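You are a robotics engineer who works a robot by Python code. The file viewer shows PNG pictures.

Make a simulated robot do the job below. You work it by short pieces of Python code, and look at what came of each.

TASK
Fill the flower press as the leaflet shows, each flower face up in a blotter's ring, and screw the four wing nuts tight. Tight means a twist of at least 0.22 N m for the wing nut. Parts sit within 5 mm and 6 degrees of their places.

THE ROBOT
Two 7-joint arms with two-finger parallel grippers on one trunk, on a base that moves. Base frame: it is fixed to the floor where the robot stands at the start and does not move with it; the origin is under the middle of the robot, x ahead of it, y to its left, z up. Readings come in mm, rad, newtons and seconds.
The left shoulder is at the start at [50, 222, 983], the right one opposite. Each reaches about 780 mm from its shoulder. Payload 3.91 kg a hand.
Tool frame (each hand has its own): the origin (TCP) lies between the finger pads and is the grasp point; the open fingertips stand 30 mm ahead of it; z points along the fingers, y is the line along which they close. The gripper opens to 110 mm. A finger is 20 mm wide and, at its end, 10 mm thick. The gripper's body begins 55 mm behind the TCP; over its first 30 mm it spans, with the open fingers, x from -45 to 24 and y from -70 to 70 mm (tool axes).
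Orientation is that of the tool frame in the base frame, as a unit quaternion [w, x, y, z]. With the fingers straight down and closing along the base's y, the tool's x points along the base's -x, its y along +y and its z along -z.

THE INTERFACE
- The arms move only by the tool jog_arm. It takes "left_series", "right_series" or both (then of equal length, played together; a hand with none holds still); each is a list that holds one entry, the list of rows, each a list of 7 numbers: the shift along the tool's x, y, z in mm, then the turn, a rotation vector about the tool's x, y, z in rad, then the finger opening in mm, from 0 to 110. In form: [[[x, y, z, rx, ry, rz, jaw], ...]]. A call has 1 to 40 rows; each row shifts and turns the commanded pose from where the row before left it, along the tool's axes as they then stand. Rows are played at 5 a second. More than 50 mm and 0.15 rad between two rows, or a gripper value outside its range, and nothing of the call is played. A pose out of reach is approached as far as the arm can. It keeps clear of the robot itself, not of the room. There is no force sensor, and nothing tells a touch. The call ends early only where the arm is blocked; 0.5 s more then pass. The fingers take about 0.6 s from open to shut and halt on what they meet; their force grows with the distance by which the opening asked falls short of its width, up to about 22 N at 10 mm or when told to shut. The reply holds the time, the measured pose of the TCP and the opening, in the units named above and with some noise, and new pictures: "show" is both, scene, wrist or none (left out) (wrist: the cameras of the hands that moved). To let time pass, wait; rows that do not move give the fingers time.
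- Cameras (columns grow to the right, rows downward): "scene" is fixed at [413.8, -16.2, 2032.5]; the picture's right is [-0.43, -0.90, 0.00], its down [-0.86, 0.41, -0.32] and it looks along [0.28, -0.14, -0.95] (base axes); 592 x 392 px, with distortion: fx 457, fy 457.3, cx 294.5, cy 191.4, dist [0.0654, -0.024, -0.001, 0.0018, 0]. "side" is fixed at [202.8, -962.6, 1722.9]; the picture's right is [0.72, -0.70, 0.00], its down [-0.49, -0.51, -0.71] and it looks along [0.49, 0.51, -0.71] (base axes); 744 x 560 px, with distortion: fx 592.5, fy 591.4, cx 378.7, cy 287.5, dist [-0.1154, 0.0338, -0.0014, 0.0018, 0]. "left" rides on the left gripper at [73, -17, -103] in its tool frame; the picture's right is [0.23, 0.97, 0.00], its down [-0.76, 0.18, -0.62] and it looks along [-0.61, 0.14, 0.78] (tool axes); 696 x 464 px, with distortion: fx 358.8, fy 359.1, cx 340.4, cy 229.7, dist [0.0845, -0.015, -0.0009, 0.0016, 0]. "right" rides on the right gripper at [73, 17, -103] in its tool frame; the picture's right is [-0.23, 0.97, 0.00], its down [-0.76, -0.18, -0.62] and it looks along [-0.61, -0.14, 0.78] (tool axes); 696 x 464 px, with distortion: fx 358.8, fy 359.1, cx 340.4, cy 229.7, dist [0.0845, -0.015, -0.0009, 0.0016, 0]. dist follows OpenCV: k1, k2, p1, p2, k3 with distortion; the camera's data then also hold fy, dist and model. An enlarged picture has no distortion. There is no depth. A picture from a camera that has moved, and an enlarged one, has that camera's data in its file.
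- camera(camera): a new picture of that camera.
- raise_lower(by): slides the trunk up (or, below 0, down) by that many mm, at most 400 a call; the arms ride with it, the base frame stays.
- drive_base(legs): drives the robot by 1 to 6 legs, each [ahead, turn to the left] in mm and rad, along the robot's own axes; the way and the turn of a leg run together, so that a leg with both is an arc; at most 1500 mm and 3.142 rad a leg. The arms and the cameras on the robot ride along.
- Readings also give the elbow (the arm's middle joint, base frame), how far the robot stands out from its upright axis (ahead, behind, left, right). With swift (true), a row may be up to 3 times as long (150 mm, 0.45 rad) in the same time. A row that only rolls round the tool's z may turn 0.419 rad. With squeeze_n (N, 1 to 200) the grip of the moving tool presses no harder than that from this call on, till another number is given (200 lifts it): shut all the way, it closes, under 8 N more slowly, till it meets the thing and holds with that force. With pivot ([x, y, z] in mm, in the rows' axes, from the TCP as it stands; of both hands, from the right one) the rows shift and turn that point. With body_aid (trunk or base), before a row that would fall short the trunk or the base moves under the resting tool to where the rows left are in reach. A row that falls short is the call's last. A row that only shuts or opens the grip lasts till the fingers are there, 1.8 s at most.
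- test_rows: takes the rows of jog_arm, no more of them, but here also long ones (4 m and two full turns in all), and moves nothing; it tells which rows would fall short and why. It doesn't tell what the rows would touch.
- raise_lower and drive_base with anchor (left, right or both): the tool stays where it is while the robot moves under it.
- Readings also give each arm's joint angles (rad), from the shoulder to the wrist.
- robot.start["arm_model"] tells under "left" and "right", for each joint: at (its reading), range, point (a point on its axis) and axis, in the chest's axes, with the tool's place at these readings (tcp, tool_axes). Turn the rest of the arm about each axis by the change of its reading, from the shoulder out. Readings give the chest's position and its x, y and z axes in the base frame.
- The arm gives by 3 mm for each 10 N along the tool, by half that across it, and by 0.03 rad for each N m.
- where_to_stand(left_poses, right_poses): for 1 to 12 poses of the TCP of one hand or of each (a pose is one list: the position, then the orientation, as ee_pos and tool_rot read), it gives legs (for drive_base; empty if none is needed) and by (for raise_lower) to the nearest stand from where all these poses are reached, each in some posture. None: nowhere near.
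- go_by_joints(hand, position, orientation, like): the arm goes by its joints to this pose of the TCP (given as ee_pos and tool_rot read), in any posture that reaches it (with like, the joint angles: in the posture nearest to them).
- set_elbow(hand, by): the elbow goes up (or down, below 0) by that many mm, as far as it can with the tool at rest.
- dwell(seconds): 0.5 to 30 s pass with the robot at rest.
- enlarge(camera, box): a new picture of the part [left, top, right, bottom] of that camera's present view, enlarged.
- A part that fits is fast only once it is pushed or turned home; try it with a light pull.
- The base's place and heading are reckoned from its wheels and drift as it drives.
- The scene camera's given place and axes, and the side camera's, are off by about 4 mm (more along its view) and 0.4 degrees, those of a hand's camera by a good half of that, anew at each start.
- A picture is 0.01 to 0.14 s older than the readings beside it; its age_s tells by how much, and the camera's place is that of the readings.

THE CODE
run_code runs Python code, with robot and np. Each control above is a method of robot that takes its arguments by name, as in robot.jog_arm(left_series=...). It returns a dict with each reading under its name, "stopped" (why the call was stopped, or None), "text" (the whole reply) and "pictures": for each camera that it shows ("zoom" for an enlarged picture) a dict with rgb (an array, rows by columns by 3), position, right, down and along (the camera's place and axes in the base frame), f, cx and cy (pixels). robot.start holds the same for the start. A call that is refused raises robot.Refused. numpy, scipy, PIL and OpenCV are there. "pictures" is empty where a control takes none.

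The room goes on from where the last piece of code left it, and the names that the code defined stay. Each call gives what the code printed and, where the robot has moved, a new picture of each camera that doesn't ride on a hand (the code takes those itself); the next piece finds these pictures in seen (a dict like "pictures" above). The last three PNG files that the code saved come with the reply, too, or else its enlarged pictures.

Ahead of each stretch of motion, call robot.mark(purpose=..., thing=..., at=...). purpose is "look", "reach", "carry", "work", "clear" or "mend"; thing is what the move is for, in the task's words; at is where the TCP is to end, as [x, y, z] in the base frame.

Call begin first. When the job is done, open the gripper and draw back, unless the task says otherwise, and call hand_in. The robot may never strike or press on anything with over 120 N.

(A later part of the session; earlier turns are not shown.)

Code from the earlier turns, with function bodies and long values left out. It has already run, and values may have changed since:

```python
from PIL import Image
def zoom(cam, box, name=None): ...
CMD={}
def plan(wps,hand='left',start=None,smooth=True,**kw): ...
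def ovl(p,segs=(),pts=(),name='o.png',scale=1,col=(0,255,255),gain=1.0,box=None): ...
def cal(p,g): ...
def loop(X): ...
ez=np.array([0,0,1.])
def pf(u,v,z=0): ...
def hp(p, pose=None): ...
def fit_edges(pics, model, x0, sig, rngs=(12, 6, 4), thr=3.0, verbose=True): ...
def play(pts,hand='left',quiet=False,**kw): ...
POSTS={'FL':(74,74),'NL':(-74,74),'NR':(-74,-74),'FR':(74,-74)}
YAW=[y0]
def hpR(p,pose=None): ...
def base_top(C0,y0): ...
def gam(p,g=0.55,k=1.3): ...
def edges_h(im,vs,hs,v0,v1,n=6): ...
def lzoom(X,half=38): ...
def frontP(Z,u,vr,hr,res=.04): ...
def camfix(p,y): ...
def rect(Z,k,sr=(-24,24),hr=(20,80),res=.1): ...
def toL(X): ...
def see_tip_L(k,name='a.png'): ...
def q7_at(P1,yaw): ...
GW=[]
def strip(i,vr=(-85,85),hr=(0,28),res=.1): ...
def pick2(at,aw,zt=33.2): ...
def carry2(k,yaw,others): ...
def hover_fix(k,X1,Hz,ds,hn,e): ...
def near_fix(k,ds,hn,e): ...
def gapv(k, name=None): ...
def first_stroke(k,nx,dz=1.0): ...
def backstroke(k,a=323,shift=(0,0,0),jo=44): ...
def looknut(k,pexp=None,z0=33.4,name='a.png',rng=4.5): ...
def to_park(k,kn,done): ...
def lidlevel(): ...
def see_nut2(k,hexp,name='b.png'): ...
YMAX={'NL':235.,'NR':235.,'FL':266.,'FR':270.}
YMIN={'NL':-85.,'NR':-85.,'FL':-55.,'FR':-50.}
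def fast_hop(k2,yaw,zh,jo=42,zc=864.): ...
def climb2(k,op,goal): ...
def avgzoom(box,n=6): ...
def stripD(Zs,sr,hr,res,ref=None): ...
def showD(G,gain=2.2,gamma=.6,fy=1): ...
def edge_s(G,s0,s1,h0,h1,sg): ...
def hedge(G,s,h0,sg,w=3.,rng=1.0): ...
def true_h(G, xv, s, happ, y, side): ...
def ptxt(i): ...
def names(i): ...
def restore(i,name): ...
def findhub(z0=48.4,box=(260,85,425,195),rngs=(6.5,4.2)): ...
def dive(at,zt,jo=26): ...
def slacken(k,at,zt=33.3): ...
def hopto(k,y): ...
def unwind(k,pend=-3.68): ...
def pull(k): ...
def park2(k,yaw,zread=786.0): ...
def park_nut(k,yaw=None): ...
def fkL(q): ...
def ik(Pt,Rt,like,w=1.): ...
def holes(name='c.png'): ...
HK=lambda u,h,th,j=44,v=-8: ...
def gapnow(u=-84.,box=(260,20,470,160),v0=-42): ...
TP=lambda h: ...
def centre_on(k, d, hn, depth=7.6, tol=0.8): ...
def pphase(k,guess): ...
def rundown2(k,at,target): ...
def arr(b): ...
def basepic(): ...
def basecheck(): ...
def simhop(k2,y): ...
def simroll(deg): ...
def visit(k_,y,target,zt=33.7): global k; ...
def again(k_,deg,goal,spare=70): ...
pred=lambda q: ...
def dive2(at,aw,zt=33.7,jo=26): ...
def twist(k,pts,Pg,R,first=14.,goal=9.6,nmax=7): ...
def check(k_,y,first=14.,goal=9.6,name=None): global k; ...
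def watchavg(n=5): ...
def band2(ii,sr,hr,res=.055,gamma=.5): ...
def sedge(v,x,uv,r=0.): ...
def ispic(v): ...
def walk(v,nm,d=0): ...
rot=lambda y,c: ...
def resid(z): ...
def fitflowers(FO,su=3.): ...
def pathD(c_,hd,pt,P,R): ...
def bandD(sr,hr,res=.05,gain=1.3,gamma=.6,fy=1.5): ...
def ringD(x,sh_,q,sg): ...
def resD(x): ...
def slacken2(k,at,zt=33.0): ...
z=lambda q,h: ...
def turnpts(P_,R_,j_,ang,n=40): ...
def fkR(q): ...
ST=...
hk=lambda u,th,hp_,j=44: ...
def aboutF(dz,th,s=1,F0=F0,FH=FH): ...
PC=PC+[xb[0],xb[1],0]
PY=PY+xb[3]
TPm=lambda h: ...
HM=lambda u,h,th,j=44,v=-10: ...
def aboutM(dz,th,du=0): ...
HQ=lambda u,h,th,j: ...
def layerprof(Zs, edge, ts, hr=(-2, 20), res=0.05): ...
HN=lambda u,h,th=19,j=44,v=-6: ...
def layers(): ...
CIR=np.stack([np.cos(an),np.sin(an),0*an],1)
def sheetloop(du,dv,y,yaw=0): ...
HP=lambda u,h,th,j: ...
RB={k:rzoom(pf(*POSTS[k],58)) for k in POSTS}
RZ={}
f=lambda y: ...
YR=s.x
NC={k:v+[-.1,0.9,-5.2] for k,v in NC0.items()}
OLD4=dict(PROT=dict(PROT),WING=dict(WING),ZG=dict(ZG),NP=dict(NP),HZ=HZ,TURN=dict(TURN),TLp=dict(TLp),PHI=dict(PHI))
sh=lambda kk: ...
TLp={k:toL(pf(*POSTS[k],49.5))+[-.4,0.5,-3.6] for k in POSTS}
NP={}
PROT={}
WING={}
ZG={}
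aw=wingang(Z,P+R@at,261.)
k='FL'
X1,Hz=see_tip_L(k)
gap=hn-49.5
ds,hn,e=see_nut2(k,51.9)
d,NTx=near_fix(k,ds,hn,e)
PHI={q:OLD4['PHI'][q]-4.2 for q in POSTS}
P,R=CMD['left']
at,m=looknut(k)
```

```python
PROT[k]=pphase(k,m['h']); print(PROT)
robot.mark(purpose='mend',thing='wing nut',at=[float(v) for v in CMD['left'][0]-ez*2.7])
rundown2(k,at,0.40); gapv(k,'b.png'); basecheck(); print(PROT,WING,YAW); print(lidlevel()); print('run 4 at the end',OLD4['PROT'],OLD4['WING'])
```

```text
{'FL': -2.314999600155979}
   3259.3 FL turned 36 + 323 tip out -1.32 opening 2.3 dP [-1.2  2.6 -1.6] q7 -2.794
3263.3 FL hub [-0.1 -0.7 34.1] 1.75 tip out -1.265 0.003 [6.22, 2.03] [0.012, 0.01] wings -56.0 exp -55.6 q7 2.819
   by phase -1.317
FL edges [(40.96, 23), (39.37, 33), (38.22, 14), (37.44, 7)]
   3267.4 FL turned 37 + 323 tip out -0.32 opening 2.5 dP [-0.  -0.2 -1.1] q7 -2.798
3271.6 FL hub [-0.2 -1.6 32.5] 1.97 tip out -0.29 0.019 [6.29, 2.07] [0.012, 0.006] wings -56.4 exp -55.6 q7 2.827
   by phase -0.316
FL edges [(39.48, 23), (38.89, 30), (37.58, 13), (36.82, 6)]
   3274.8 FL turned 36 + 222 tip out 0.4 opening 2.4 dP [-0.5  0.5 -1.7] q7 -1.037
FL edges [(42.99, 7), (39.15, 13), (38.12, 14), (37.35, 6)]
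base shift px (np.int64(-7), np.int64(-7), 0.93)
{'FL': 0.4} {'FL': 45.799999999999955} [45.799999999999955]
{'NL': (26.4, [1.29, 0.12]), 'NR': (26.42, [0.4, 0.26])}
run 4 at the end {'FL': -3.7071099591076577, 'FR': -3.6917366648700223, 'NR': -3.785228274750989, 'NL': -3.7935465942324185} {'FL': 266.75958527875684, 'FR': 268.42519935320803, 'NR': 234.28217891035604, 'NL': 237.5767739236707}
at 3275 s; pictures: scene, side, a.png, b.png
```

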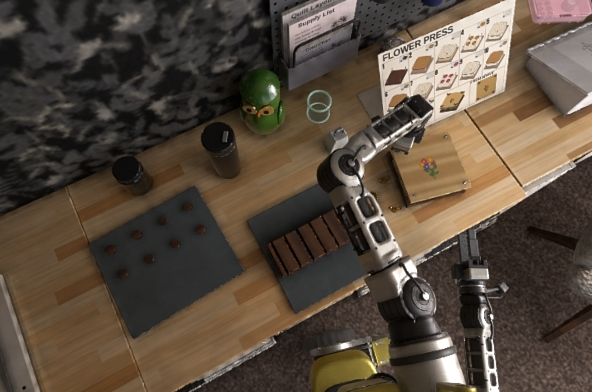

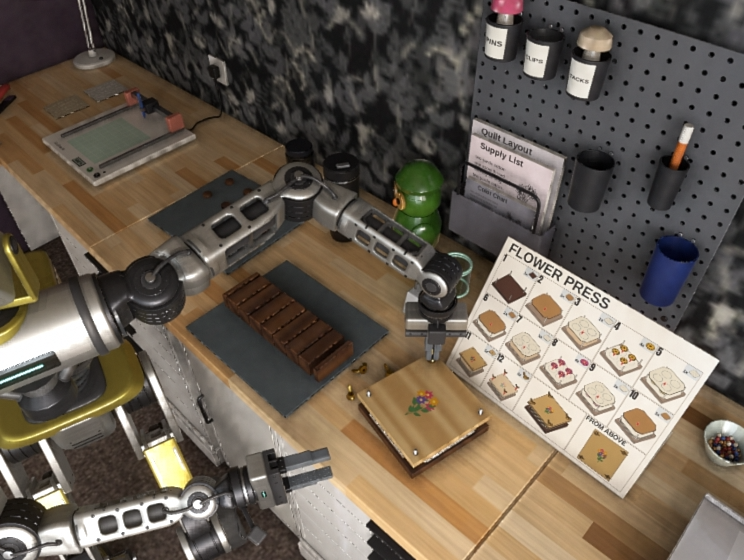

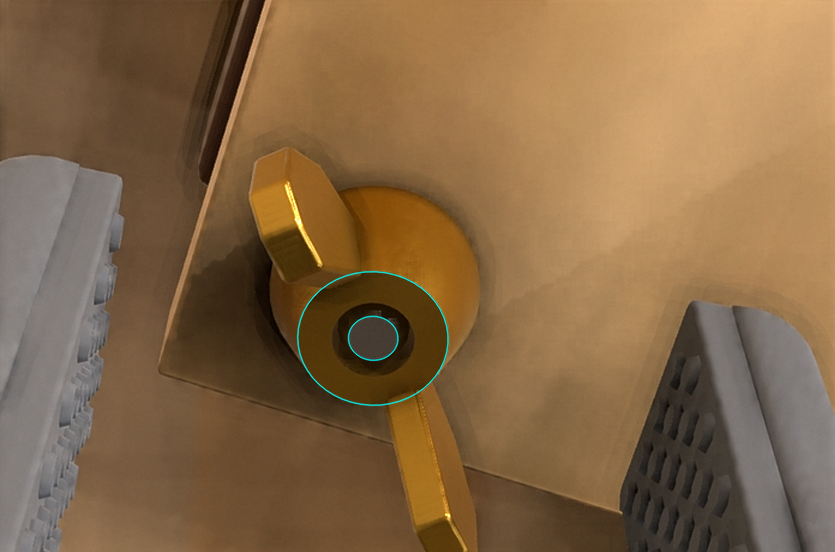

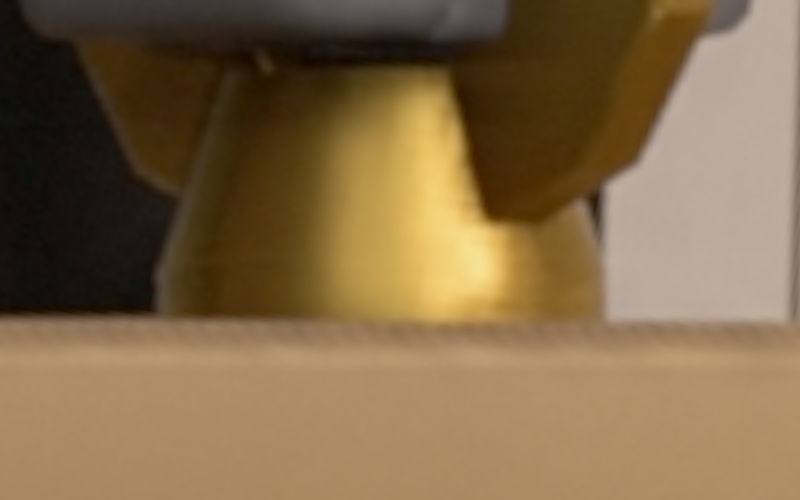

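```python
ims=[]
for kk in('NR','NL','FR'):
    row=[]
    for Z in(camfix(RZ[kk],YR),camfix(hpR(zoom('right',RB[kk])),YR)):
        im,ss,hs=rect(Z,kk,(-14,14),(8,52),res=.1); row.append(im)
        for s0 in(-11,6): print(kk,s0,edges_h(im,ss,hs,s0,s0+4,9))
    ims.append(np.hstack(row))
Image.fromarray(np.clip(255*(np.hstack(ims)/255.)**.6,0,255).astype(np.uint8)).save('a.png')
Z=camfix(hpR(zoom('right',(300,20,480,140))),YR); Image.fromarray(gam(Z)).resize((1044,696)).save('b.png')
im,vs,hs=frontP(Z,-85,(-66,20),(-4,45))
for v0 in(-50,-35,-10): print(v0,edges_h(im,vs,hs,v0,v0+6,14))
S=cal(zoom('side',[345,350,505,490]),'side'); xb2=fit_edges([S],base_top(PC,PY),[0,0,0,0],(3,3,.01,1.5),rngs=(6,4,3)); print(ST['chest position'])
```

```text
NR -11 [(50.5, 4.6), (48.9, 3.0), (38.2, 7.2), (25.8, 23.4), (24.6, 2.9), (23.6, 17.9), (22.3, 13.5), (17.0, 4.4), (13.8, 112.3)]
NR 6 [(45.6, 6.6), (39.2, 4.4), (38.2, 7.7), (25.6, 36.0), (24.2, 5.7), (22.4, 26.8), (20.2, 62.5), (18.0, 11.8), (16.5, 93.8)]
NR -11 [(50.7, 6.4), (49.1, 3.0), (42.6, 2.0), (39.0, 7.5), (26.7, 16.1), (25.9, 14.6), (24.0, 3.7), (22.7, 21.6), (13.9, 112.0)]
NR 6 [(45.8, 5.6), (39.6, 7.5), (39.0, 7.6), (26.3, 44.5), (23.1, 34.3), (20.9, 56.9), (18.8, 8.3), (17.6, 24.9), (16.5, 80.2)]
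NL -11 [(38.7, 56.8), (25.1, 61.0), (21.8, 28.2), (18.8, 8.6), (15.4, 6.4), (14.2, 6.4), (13.6, 7.1), (11.4, 9.1), (10.8, 9.5)]
NL 6 [(49.3, 70.0), (46.7, 16.0), (45.8, 24.7), (44.0, 18.4), (39.9, 29.5), (38.4, 43.0), (25.5, 23.3), (12.3, 9.1), (8.6, 9.3)]
NL -11 [(39.5, 72.6), (26.2, 60.6), (22.6, 31.2), (20.4, 22.5), (18.8, 9.9), (15.4, 7.0), (14.8, 7.2), (13.6, 7.2), (10.8, 9.2)]
NL 6 [(49.3, 63.5), (46.8, 17.7), (45.9, 29.6), (44.1, 17.1), (40.0, 27.2), (39.3, 45.7), (26.5, 31.6), (12.3, 9.5), (8.6, 8.9)]
FR -11 [(38.5, 14.4), (37.2, 15.2), (17.7, 60.5), (16.8, 18.1), (15.3, 12.4), (14.5, 11.0), (13.6, 21.1), (12.3, 7.1), (10.6, 6.3)]
FR 6 [(50.5, 17.3), (48.5, 3.3), (38.5, 15.7), (37.0, 5.1), (17.8, 25.9), (15.7, 2.7), (15.0, 3.2), (12.3, 24.0), (8.8, 72.4)]
FR -11 [(50.6, 10.2), (38.4, 52.4), (18.9, 56.1), (17.0, 8.1), (15.5, 8.4), (14.0, 7.5), (13.3, 7.3), (12.5, 7.9), (11.8, 7.6)]
FR 6 [(50.6, 14.3), (48.7, 3.4), (39.1, 15.4), (38.1, 5.4), (19.0, 24.3), (17.7, 3.7), (17.0, 3.5), (13.4, 27.0), (10.0, 61.0)]
-50 [(39.64, 9.8), (26.92, 14.6), (23.2, 22.4), (20.84, 40.6), (20.12, 7.8), (17.68, 26.8), (15.52, 13.1), (11.76, 16.9), (9.56, 32.4), (8.56, 5.7), (5.88, 17.2), (3.88, 9.4), (-0.04, 12.2), (-0.48, 5.5)]
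-35 [(39.68, 9.6), (26.96, 14.0), (23.2, 21.8), (20.8, 49.7), (20.08, 18.9), (19.12, 7.3), (17.68, 28.5), (15.56, 11.3), (11.76, 16.9), (9.52, 34.4), (8.24, 9.1), (5.84, 18.1), (3.84, 8.8), (-0.08, 12.1)]
-10 [(40.6, 3.2), (26.96, 14.0), (23.2, 18.7), (20.96, 21.2), (17.68, 19.8), (15.64, 6.3), (11.72, 12.2), (9.56, 19.5), (6.88, 3.5), (6.44, 3.4), (5.8, 18.2), (3.8, 8.5), (-0.08, 11.4), (-0.48, 4.4)]
fit [ 0.54  0.81  0.   -0.37] n [60] med 0.06
[194.5, -155.1, 1073.6]
at 3275 s; pictures: a.png, b.png
```

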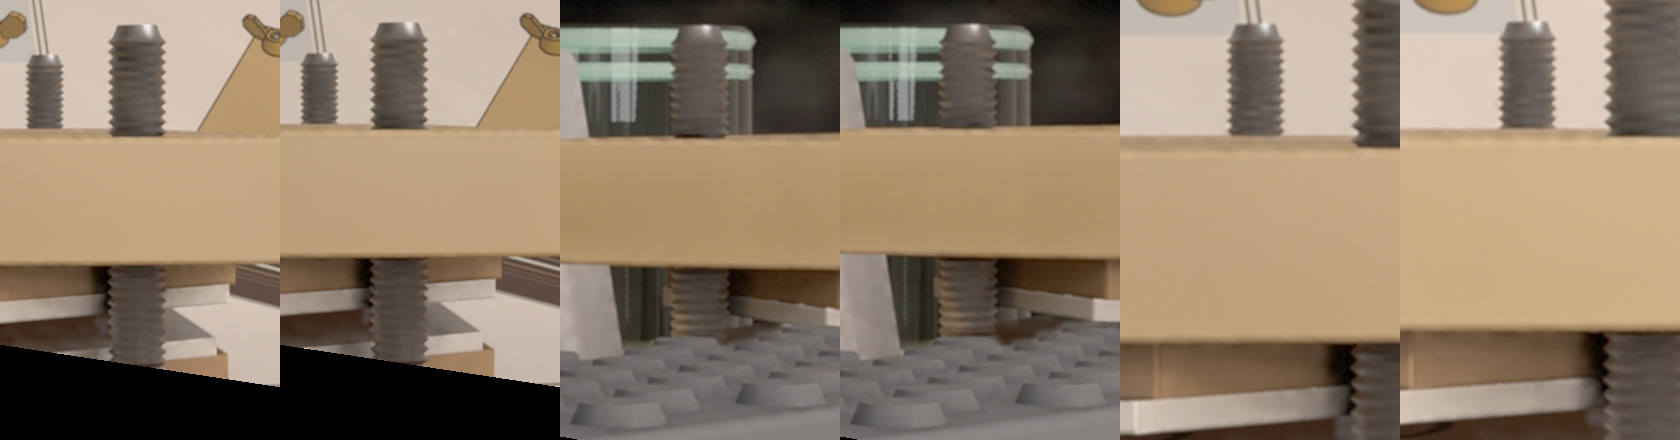

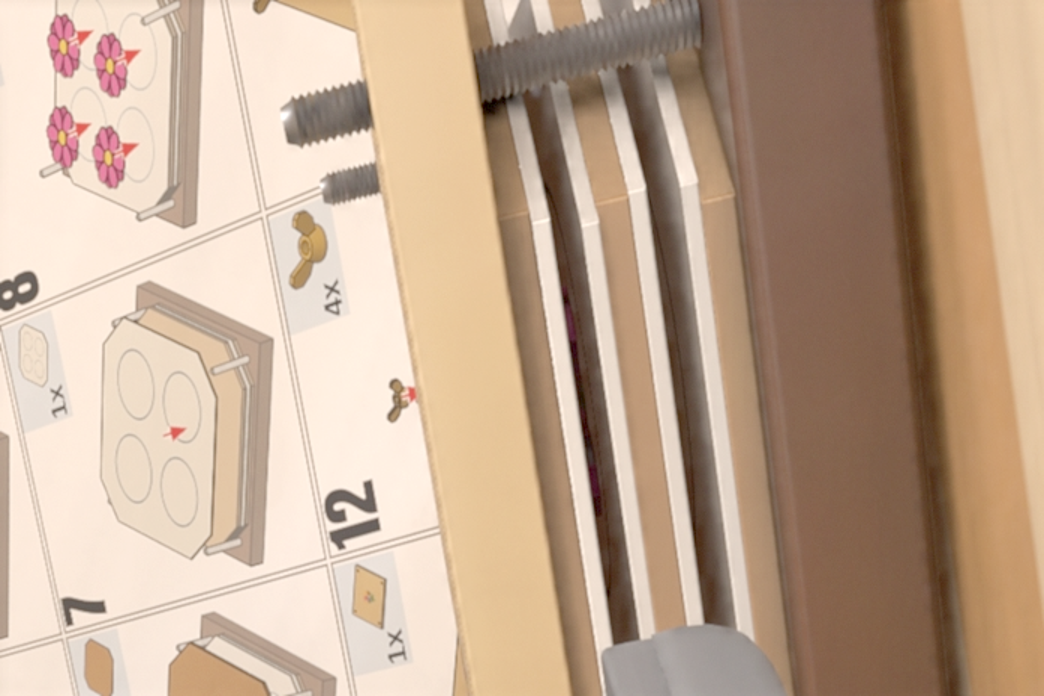

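```python
def gapsof(i,s0=20):
    G=strip(i,(-60,60),(-2,42),res=.05); return edges_h(G['im'],G['s'],G['h'],s0,s0+8,12)
for i in(13,14,26,37,39,44):
    for s0 in(-35,25): print(i,round(GW[i][0]),s0,gapsof(i,s0))
for e_ in OLD4['HZ'][:14]:
    if isinstance(e_[7],dict): print(e_[0],e_[1],e_[7]['h'])
```

```text
13 1723 -35 [(29.6, 8.5), (28.25, 5.2), (22.9, 4.9), (18.55, 5.7), (16.25, 4.3), (14.9, 6.1), (10.6, 4.4), (6.75, 9.8), (3.75, 11.0), (2.75, 4.4), (2.1, 3.9), (-1.25, 4.4)]
13 1723 25 [(27.7, 12.4), (22.6, 16.4), (19.75, 15.4), (17.55, 17.9), (16.55, 14.5), (16.0, 18.3), (15.05, 40.4), (7.15, 14.5), (4.25, 26.8), (3.55, 17.2), (2.5, 22.0), (-0.25, 12.2)]
14 1887 -35 [(30.25, 13.8), (24.95, 18.5), (22.15, 18.3), (20.0, 14.8), (18.8, 14.9), (18.25, 11.3), (17.5, 40.9), (9.55, 16.3), (6.6, 38.1), (4.4, 7.7), (2.85, 26.6), (1.95, 18.1)]
14 1887 25 [(29.9, 12.6), (24.7, 15.4), (22.0, 16.2), (19.45, 13.9), (17.5, 42.1), (9.8, 15.8), (6.95, 27.7), (5.6, 6.1), (5.15, 7.8), (3.45, 22.0), (2.4, 15.0), (0.0, 7.7)]
26 1971 -35 [(29.3, 14.2), (24.1, 17.2), (21.25, 17.4), (19.4, 20.4), (18.2, 17.8), (17.65, 16.4), (17.2, 42.7), (9.35, 15.7), (6.35, 42.3), (2.5, 26.8), (1.55, 19.0), (-1.0, 7.8)]
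26 1971 25 [(28.9, 13.1), (23.85, 15.0), (21.15, 16.7), (19.5, 14.7), (18.3, 7.8), (17.85, 15.8), (17.25, 42.7), (9.65, 15.2), (6.75, 28.9), (3.15, 21.1), (2.1, 15.2), (-0.3, 6.8)]
37 2658 -35 [(31.85, 10.7), (26.45, 19.1), (23.65, 18.1), (21.75, 11.3), (20.4, 10.1), (19.9, 16.8), (19.1, 47.1), (11.15, 16.2), (8.25, 29.6), (6.4, 9.8), (4.55, 28.3), (3.55, 20.8)]
37 2658 25 [(30.9, 12.8), (25.75, 16.0), (23.1, 15.9), (20.65, 16.0), (19.6, 9.6), (19.15, 19.3), (18.65, 48.9), (10.95, 16.0), (8.1, 29.5), (6.8, 8.5), (4.8, 17.0), (3.6, 16.5)]
39 2693 -35 [(29.95, 10.5), (25.0, 19.1), (22.2, 17.8), (20.65, 23.9), (19.3, 9.5), (18.3, 46.6), (10.4, 15.9), (7.5, 30.6), (6.95, 11.1), (5.6, 12.8), (3.85, 24.6), (2.75, 19.0)]
39 2693 25 [(29.25, 12.9), (24.35, 17.7), (21.65, 17.1), (19.7, 19.3), (18.65, 14.5), (17.85, 44.8), (10.35, 16.0), (7.5, 32.4), (6.5, 8.1), (6.05, 8.3), (4.55, 19.9), (3.0, 19.2)]
44 2715 -35 [(30.05, 12.8), (25.15, 19.1), (22.35, 17.7), (20.8, 16.8), (19.05, 9.7), (18.45, 44.4), (10.55, 15.9), (7.65, 30.7), (6.15, 8.7), (5.7, 13.3), (4.0, 22.8), (2.9, 19.0)]
44 2715 25 [(29.35, 13.2), (24.5, 17.4), (21.8, 17.1), (19.85, 17.5), (18.75, 13.7), (18.0, 42.0), (10.5, 15.8), (7.6, 31.4), (6.6, 8.1), (5.8, 9.3), (4.7, 20.3), (3.15, 19.3)]
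2517.2 FL -2.257
2525.6 FL -1.312
2534.0 FL -0.299
2555.8 FR -1.821
2564.1 FR -0.801
2570.7 FR 0.265
2593.1 NR -2.421
2601.4 NR -1.405
2609.7 NR -0.369
2632.9 NL -2.782
2641.2 NL -1.894
2649.5 NL -0.858
2657.8 NL 0.164
at 3275 s; pictures: none, as the robot has not moved
```

```python
xb=xb2; ZG[k]=CMD['left'][0][2]-1.0
NC={kk:np.array([v[0],v[1]-.3,747.4]) for kk,v in NC.items()}
at,aw=to_park(k,'FR',['FL'])
NT=pick2(at,aw); print(CMD['left'][0])
k='FR'; TLp[k]=toL(pf(*POSTS[k],49.5))+sh(k)+[-.5,.3,-3.5]
q=q7_at(TLp[k]+ez*40,255); yaw=float(255+np.degrees(2.72-q[6])); print(q.round(2),yaw)
carry2(k,yaw,['FL']); SP0={q_:0.7 for q_ in POSTS}
X1,Hz=see_tip_L(k); ds,hn,e=see_nut2(k,71.5)
ovl(Hz,loop(X1+CIR*2),name='c.png',gain=1.3,box=(240,260,380,380),scale=5)
```

```text
15 every row is in reach 11.5
t=3278.7 P [ 734.1 -447.7  810.2] dP [-0.02  0.59 -1.8 ] dR [ 0.06 -0.25  0.15] jaw 16.1 q [ 0.83  2.1  -1.48  1.82  1.82 -0.95  2.85] elb [ 681. -217. 1163.] chest z 1072.4
sync [-0.32  0.44 -1.6 ] [ 0.08 -0.26  0.11]
hub in tool [ 0.18  0.44 63.01] q 1.64 1.0 rim 6.27 0.018 at [ 733.6 -448.1  748. ]
wings 262.8
hub in tool [-0.07 -0.3  32.89] q 1.75 1.0 rim 6.26 0.01 at [ 733.8 -448.   748.3]
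opening 2.7 nut in tool about [-0.1 -0.3 32.9]
[ 733.54 -448.06  781.23]
[ 0.85  1.34 -0.7   0.92  1.35 -1.61  2.61] 261.40137784604843
11 every row is in reach clear of other nuts 21.0 of the lid 15.2
t=3283.2 P [ 763.  -654.5  872.6] dP [ 0.49  0.94 -0.67] dR [ 0.06 -0.25  0.  ] jaw 2.7 q [ 1.    1.37 -0.83  0.93  1.37 -1.66  2.72] elb [ 667. -382. 1040.] chest z 1070.4
sync [ 0.68  1.28 -0.63] [ 0.11 -0.2  -0.06]
tip [ 762.16 -656.38  806.67] in tool [ 1.75  0.56 66.28]
FR post [ 1.32  0.2  -0.12] off post sideways 2.08 base above tip 22.57
at 3283 s; pictures: scene, side, a.png, b.png, c.png
```

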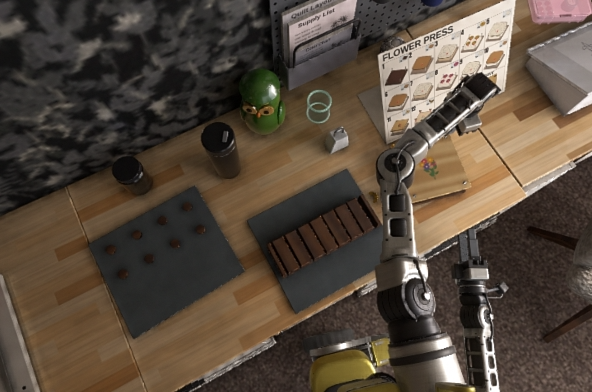

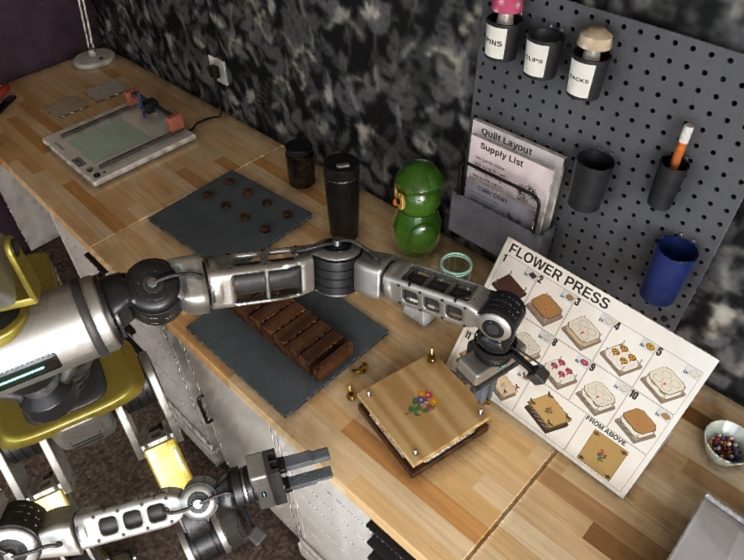

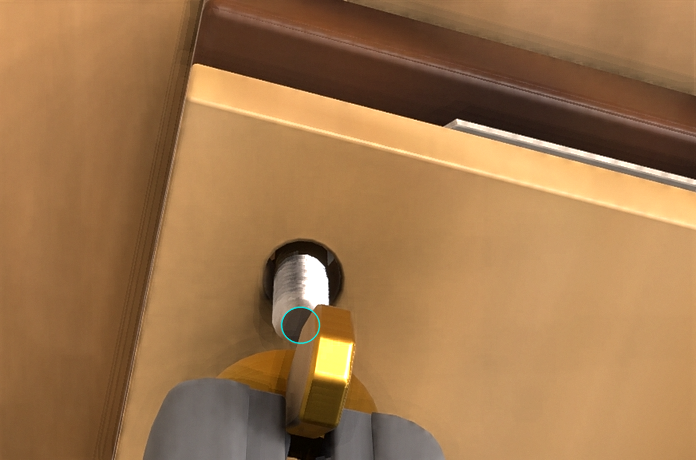

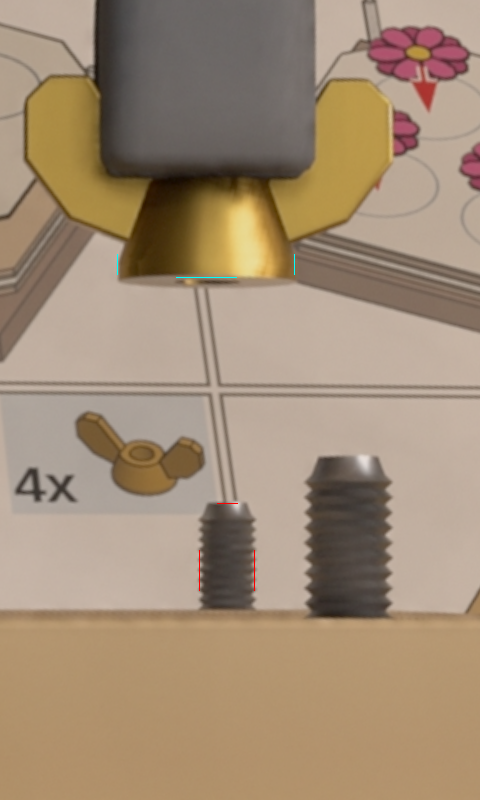

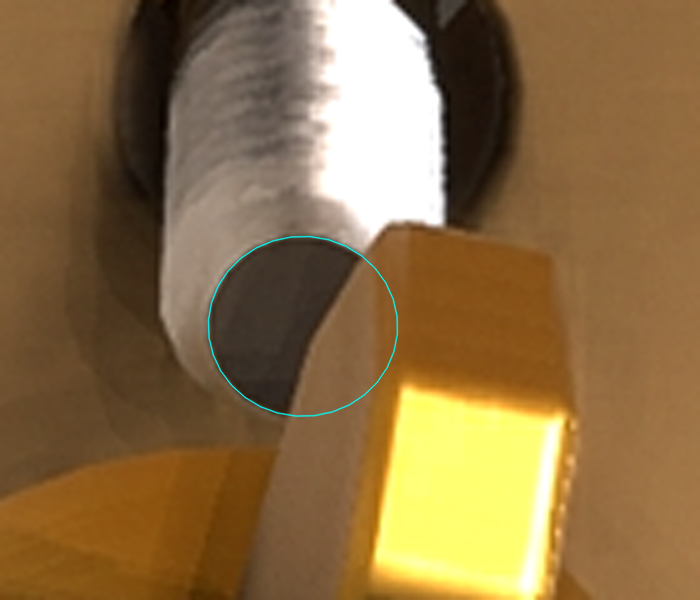

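```python
d,NTx=hover_fix(k,X1,Hz,ds,hn,e); assert np.linalg.norm(d)<4
P,R=CMD['left']; gap=hn-49.5
robot.mark(purpose='mend',thing='wing nut',at=[float(v) for v in P+d-ez*(gap+8)])
play(plan([(P+d*.9-ez*gap*.45,R,0),(P+d-ez*(gap-2.2),R,0)],v=9,acc=4))
ds,hn,e=see_nut2(k,51.9); d,NTx=near_fix(k,ds,hn,e)
```

```text
tip in tool [ 1.93  0.52 65.86] move [-0.92 -1.93  0.  ] nut x in tool -0.12 edge offset [-0.41 -0.65  0.  ]
t=3284.5 P [ 761.5 -655.8  851.3] dP [-0.44  0.93 -1.28] dR [ 0.09 -0.07  0.03] jaw 2.7 q [ 0.96  1.36 -0.84  0.93  1.39 -1.6   2.73] elb [ 666. -380. 1037.] chest z 1070.5
FR post [ 1.23  0.41 -0.13] off post sideways 1.64 base above tip 1.67
tip in tool [-0.34 -0.63 44.96] move [ 0.27 -1.74  0.  ] nut x in tool -2.02
at 3284 s; pictures: scene, side, b.png, a.png
```

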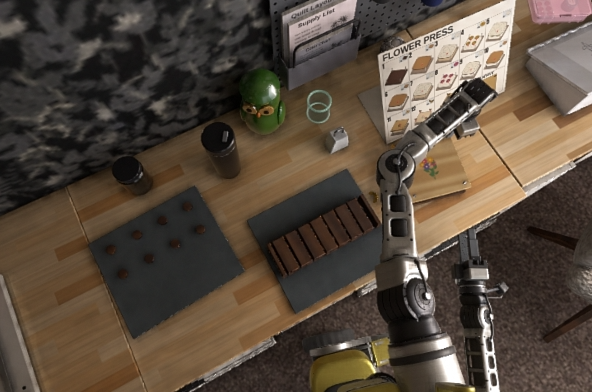

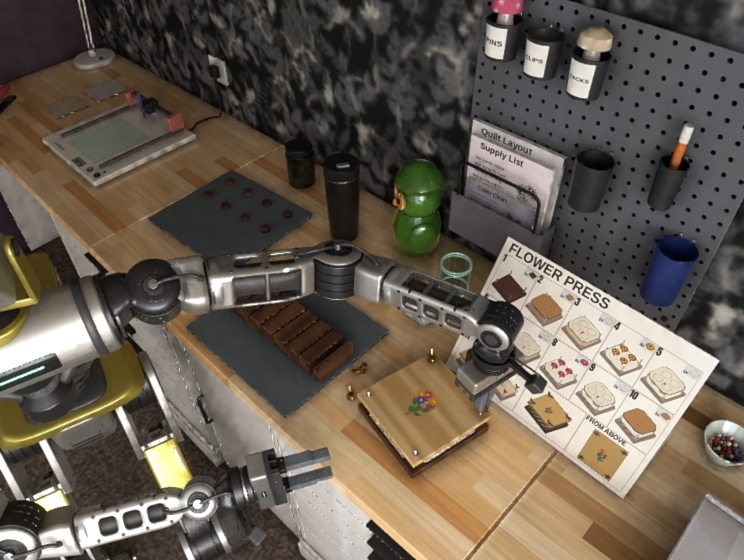

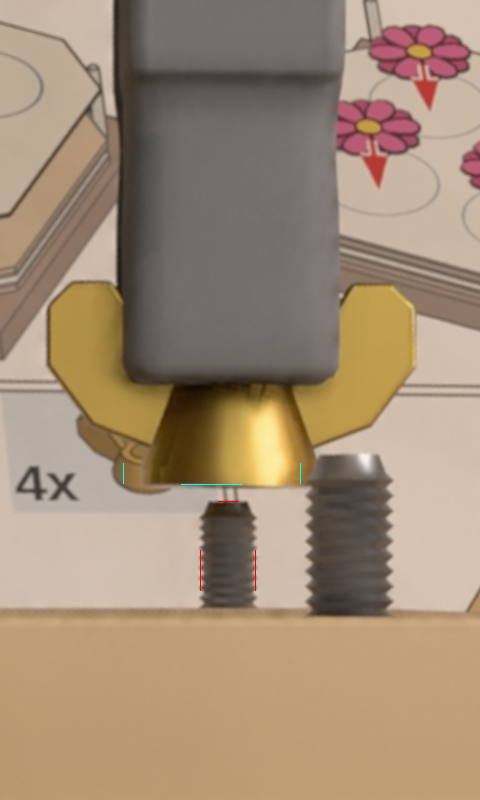

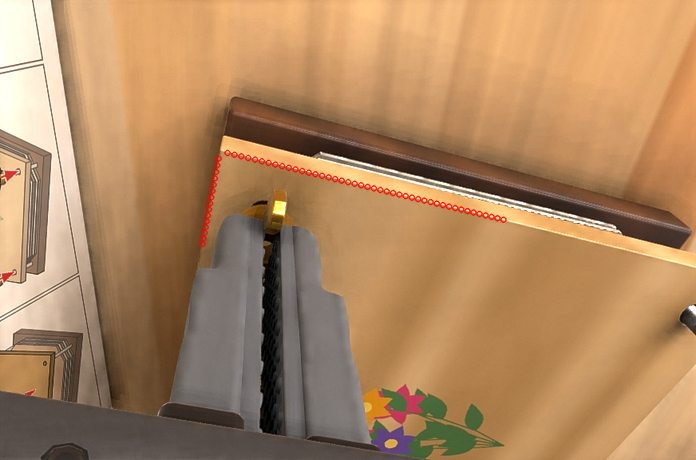

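```python
d,NTx=near_fix(k,-0.3,hn,e); assert np.linalg.norm(d)<1.0
BP0=basepic(); centre_on(k,d,hn,tol=1.0); basecheck()
first_stroke(k,-0.05); gapv(k,'b.png'); basecheck()
PROT[k]=-2.3; P,R=CMD['left']
backstroke(k,shift=(NP[k]-P)*[1,1,0]+ez*.6); at,m=looknut(k); gapv(k); print('phase',(WING[k]+360*m['h'])%180, pphase(k,m['h'])); basecheck()
```

```text
tip in tool [-0.34 -0.63 44.96] move [0.56 0.18 0.  ] nut x in tool -0.08
t=3285.9 P [ 761.5 -655.3  842.3] dP [-0.83  1.3  -1.01] dR [-0.07 -0.06  0.03] jaw 2.7 q [ 0.93  1.35 -0.84  0.92  1.4  -1.58  2.72] elb [ 666. -384. 1036.] chest z 1070.6
FR edges [(42.49, 52), (39.11, 47), (38.01, 21), (37.19, 7)]
base shift px (np.int64(0), np.int64(0), 0.96)
t=3289.4 P [ 761.3 -656.4  841.4] dP [-1.08  0.27 -0.91] dR [-0.    0.2  -0.24] jaw 2.7 q [ 0.89  1.34 -0.79  0.91  1.38 -1.58 -2.83] elb [ 662. -387. 1034.] chest z 1075.3
turned 317.5905058410153
FR edges [(42.15, 11), (41.53, 43), (39.01, 43), (37.84, 21)]
base shift px (np.int64(0), np.int64(0), 0.96)
3293.5 FR hub [ 0.4 -0.2 32.1] 1.76 tip out -1.823 0.005 [6.31, 2.06] [0.012, 0.007] wings -56.7 exp -56.2 q7 2.815
FR edges [(42.77, 8), (41.75, 47), (39.21, 52), (38.14, 24)]
phase 7.0245477655663535 -1.795845966015462
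base shift px (np.int64(0), np.int64(0), 0.96)
at 3293 s; pictures: scene, side, c.png, b.png, a.png
```

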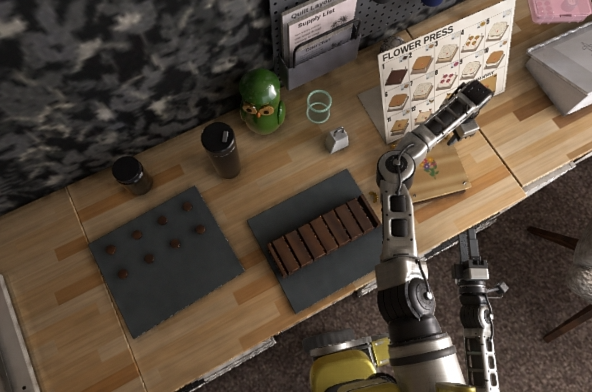

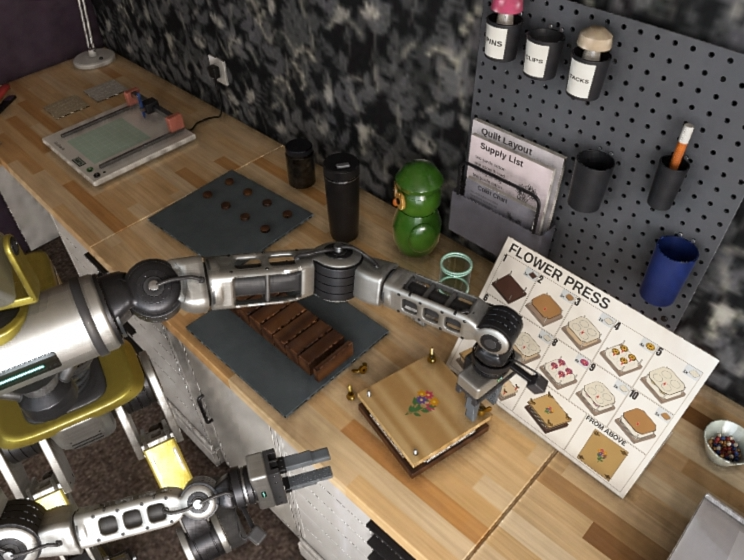

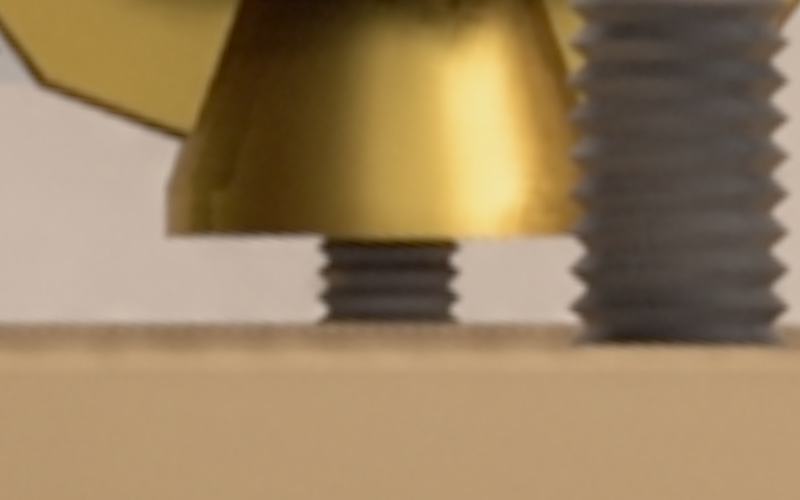

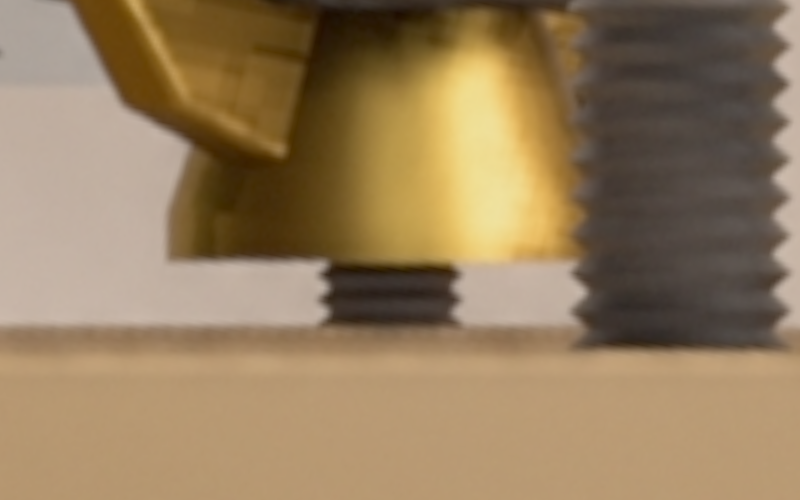

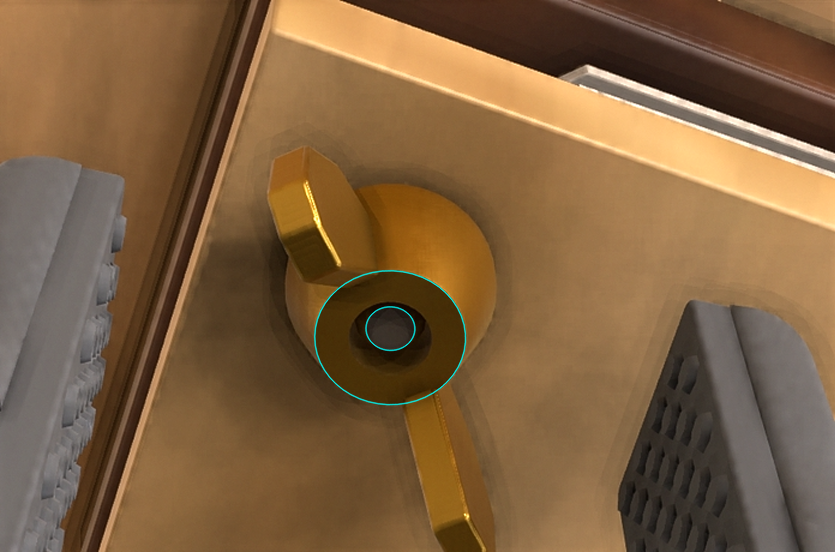

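```python
PROT[k]=pphase(k,m['h']); print(PROT); BP0=basepic()
robot.mark(purpose='mend',thing='wing nut',at=[float(v) for v in CMD['left'][0]-ez*2.5])
rundown2(k,at,0.70); gapv(k,'b.png'); basecheck(); print(PROT,WING,YAW); print(lidlevel()); print(YMAX,YMIN)
```

```text
{'FL': 0.4, 'FR': -1.795845966015462}
   3297.9 FR turned 36 + 323 tip out -0.8 opening 2.7 dP [-1.9  0.8 -3.1] q7 -2.826
3301.9 FR hub [-0.  -0.6 32.8] 1.92 tip out -0.824 -0.003 [6.28, 2.07] [0.011, 0.005] wings -56.3 exp -56.2 q7 2.813
   by phase -0.797
FR edges [(40.55, 39), (39.0, 50), (37.88, 20), (37.07, 6)]
   3306.6 FR turned 37 + 323 tip out 0.2 opening 2.2 dP [-0.5 -0.5 -1.9] q7 -2.826
3309.2 FR hub [-0.2 -0.8 32.8] 2.07 tip out 0.292 0.0 [6.28, 2.08] [0.013, 0.007] wings -57.9 exp -56.2 q7 -0.311
   by phase 0.207
FR edges [(39.51, 46), (39.0, 57), (37.86, 26), (37.06, 8)]
   3311.8 FR turned 34 + 143 tip out 0.7 opening 2.5 dP [ 0.3  0.  -2.2] q7 -2.808
FR edges [(46.94, 7), (39.23, 8), (37.38, 21), (36.58, 6)]
base shift px (np.int64(1), np.int64(1), 0.94)
{'FL': 0.4, 'FR': 0.7} {'FL': 45.799999999999955, 'FR': -55.19999999999996} [-55.19999999999996]
{'NL': (26.52, [0.8, -0.28]), 'NR': (26.27, [-0.12, -0.11])}
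{'NL': 235.0, 'NR': 235.0, 'FL': 266.0, 'FR': 270.0} {'NL': -85.0, 'NR': -85.0, 'FL': -55.0, 'FR': -50.0}
at 3312 s; pictures: scene, side, a.png, b.png
```

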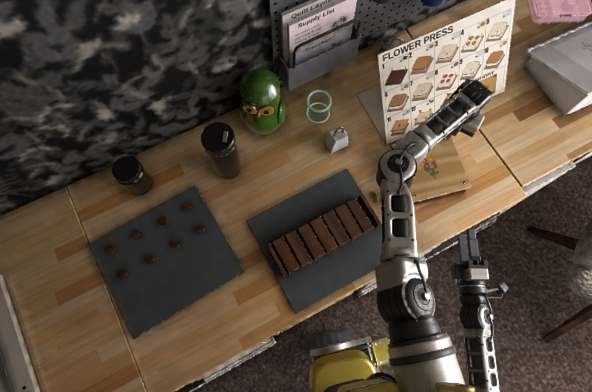

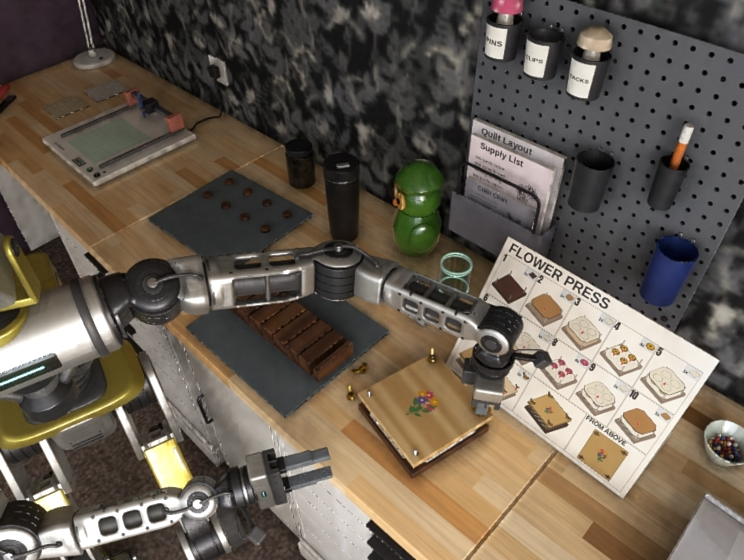

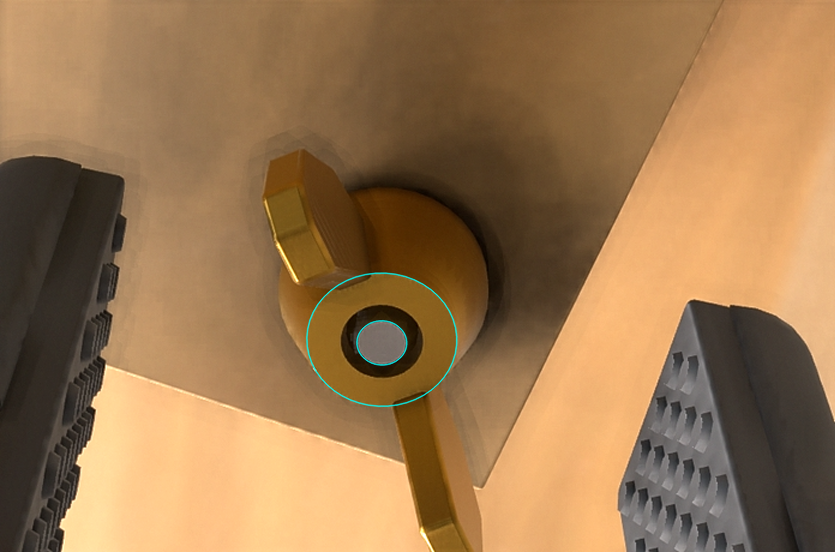

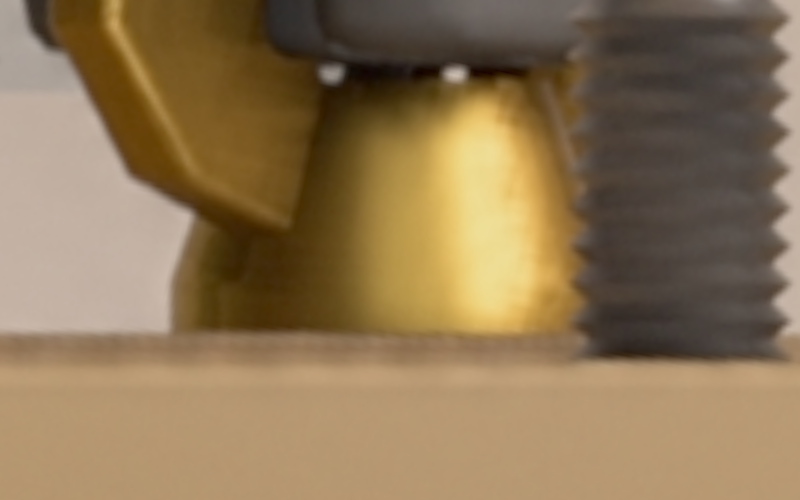

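```python
ZG[k]=CMD['left'][0][2]-1.5; print(ZG,NP)
at,aw=to_park(k,'NR',['FL','FR'])
LFN=[hp(robot.camera(camera='left')['pictures']['left'])]; Lf=LFN[0]; HzF2=hp(zoom('left',lzoom(np.array([700,-401,742.]),30))); Image.fromarray(gam(HzF2,.8,1.3)).save('d.png'); HUB3=CMD['left'][0]+CMD['left'][1]@at
NT=pick2(at,aw); print(CMD['left'][0]); HUB3b=CMD['left'][0]+CMD['left'][1]@NT
k='NR'; print('FR offset found',TLp['FR']-(toL(pf(*POSTS['FR'],49.5))+sh('FR')),'FL',TLp['FL']-(toL(pf(*POSTS['FL'],49.5))+sh('FL')))
TLp[k]=toL(pf(*POSTS[k],49.5))+sh(k)+[-.5,.3,-3.0]
q=q7_at(TLp[k]+ez*40,250); yaw=float(250+np.degrees(2.72-q[6])); print(q.round(2),yaw)
carry2(k,yaw,['FL','FR']); SP0['NR']=0.2
X1,Hz=see_tip_L(k); ds,hn,e=see_nut2(k,71.5)
ovl(Hz,loop(X1+CIR*2),name='c.png',gain=1.3,box=(240,260,380,380),scale=5)
```

```text
{'FL': np.float64(841.7277497211845), 'FR': np.float64(841.2041309519773)} {'FL': array([ 788.47, -511.03,    0.  ]), 'FR': array([ 761.79, -657.1 ,    0.  ])}
18 every row is in reach 9.5
t=3316.1 P [ 640.7 -433.3  808.8] dP [-0.76  0.45 -3.2 ] dR [-0.21  0.14  0.2 ] jaw 16.3 q [ 0.53  2.18 -1.31  2.17  1.72 -0.75  2.83] elb [ 668. -234. 1209.] chest z 1071.3
sync [-1.51  0.24 -3.23] [-0.19  0.2   0.14]
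hub in tool [-0.23 -0.01 61.99] q 1.49 1.0 rim 6.28 0.011 at [ 640.5 -433.5  748.1]
wings 239.5
hub in tool [-0.3  -0.02 31.93] q 1.64 1.0 rim 6.31 0.014 at [ 640.6 -433.2  749.3]
opening 2.9 nut in tool about [ 0.  -0.1 33.2]
[ 640.54 -433.18  782.55]
FR offset found [-0.32 -0.71 -2.55] FL [-1.73 -1.18 -3.91]
[ 0.23  1.28 -0.06  1.59  1.29 -1.75  3.  ] 233.84430905069618
11 every row is in reach clear of other nuts 99 of the lid 15.1
t=3320.8 P [ 615.4 -630.3  872.5] dP [-1.28 -0.07 -1.27] dR [0.2  0.1  0.16] jaw 2.9 q [ 0.39  1.42 -0.28  1.61  1.44 -1.69  2.81] elb [ 678. -349. 1030.] chest z 1071.5
sync [-0.75  0.14 -1.06] [0.21 0.15 0.17]
tip [ 616.93 -631.5   807.17] in tool [ 0.77 -1.43 66.07]
NR post [ 0.1   0.36 -0.  ] off post sideways 0.11 base above tip 22.83
at 3321 s; pictures: scene, side, a.png, b.png, c.png
```

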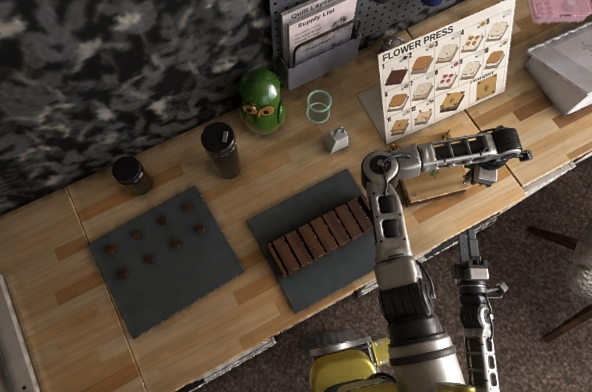

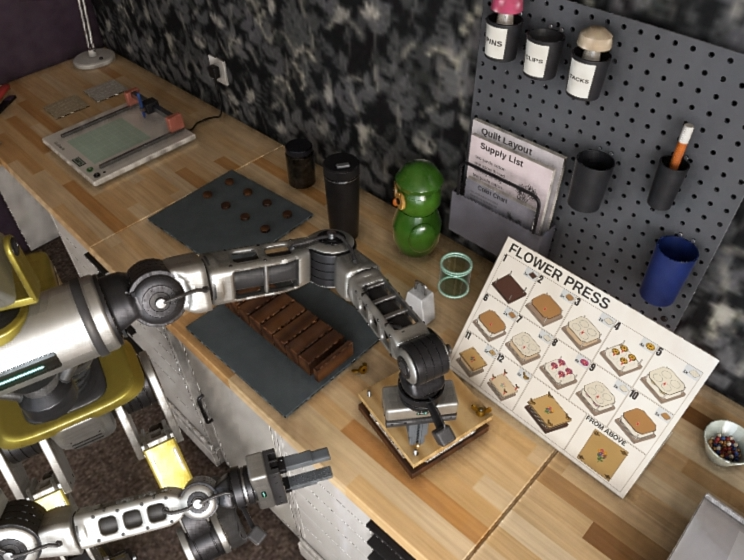

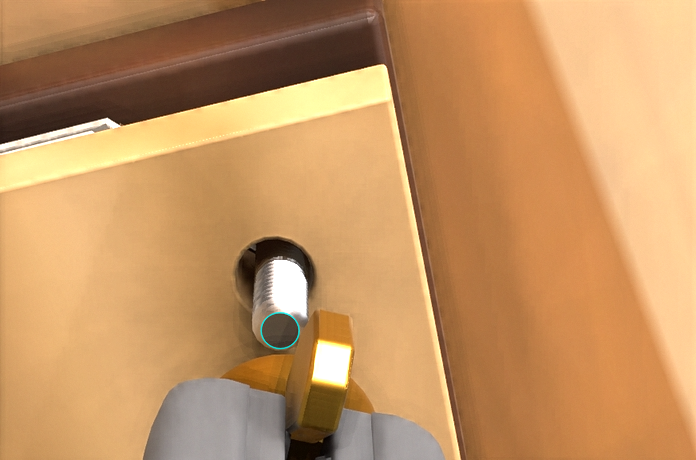

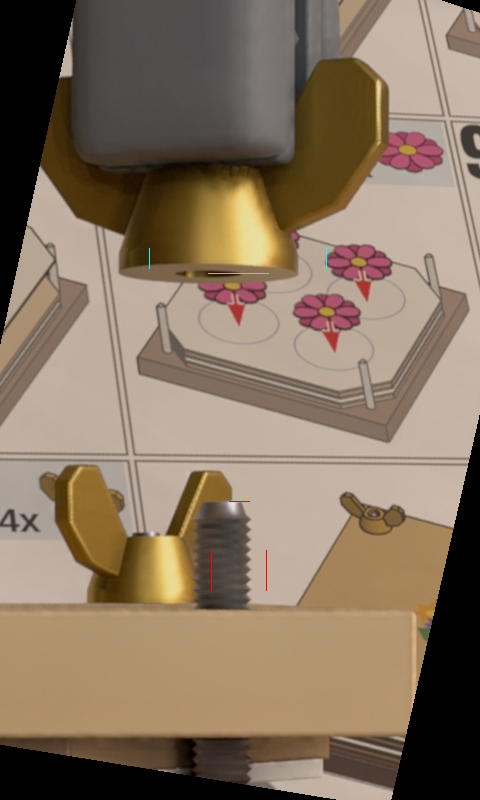

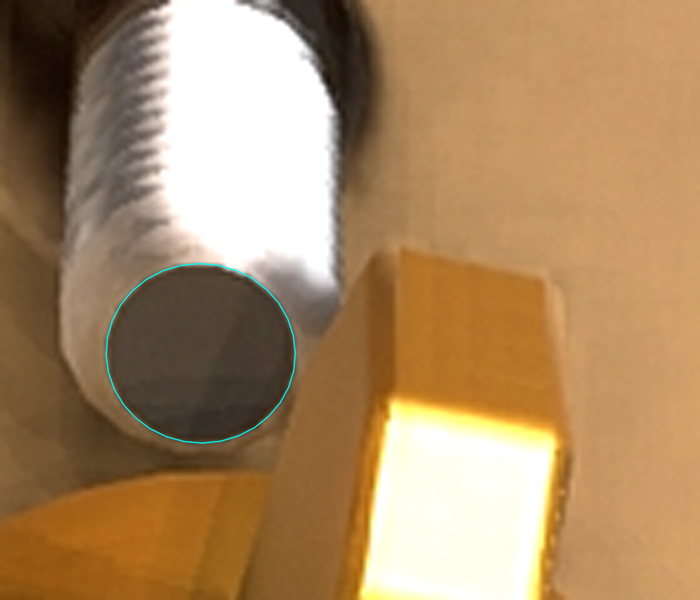

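```python
SP0['NR']=1.8; ds=1.4; hn=72.4
d,NTx=hover_fix(k,X1,Hz,ds,hn,e); assert np.linalg.norm(d)<4
P,R=CMD['left']; gap=hn-49.5
play(plan([(P+d*.9-ez*gap*.45,R,0),(P+d-ez*(gap-2.4),R,0)],v=9,acc=4))
ds,hn,e=see_nut2(k,51.9); d,NTx=near_fix(k,ds,hn,e)
```

```text
tip in tool [ 0.58 -1.4  66.5 ] move [ 0.46 -1.57  0.  ] nut x in tool -0.42 edge offset [0.08 0.8  0.  ]
t=3322.1 P [ 616.5 -631.   853.4] dP [-0.27  0.73  0.66] dR [0.1  0.03 0.07] jaw 2.9 q [ 0.35  1.41 -0.29  1.59  1.42 -1.63  2.8 ] elb [ 680. -349. 1028.] chest z 1071.5
NR post [ 1.75  0.14 -0.04] off post sideways -0.2 base above tip 2.28
tip in tool [-0.4   0.05 45.88] move [-0.03  0.21  0.  ] nut x in tool -0.25
at 3322 s; pictures: scene, side, b.png, a.png
```

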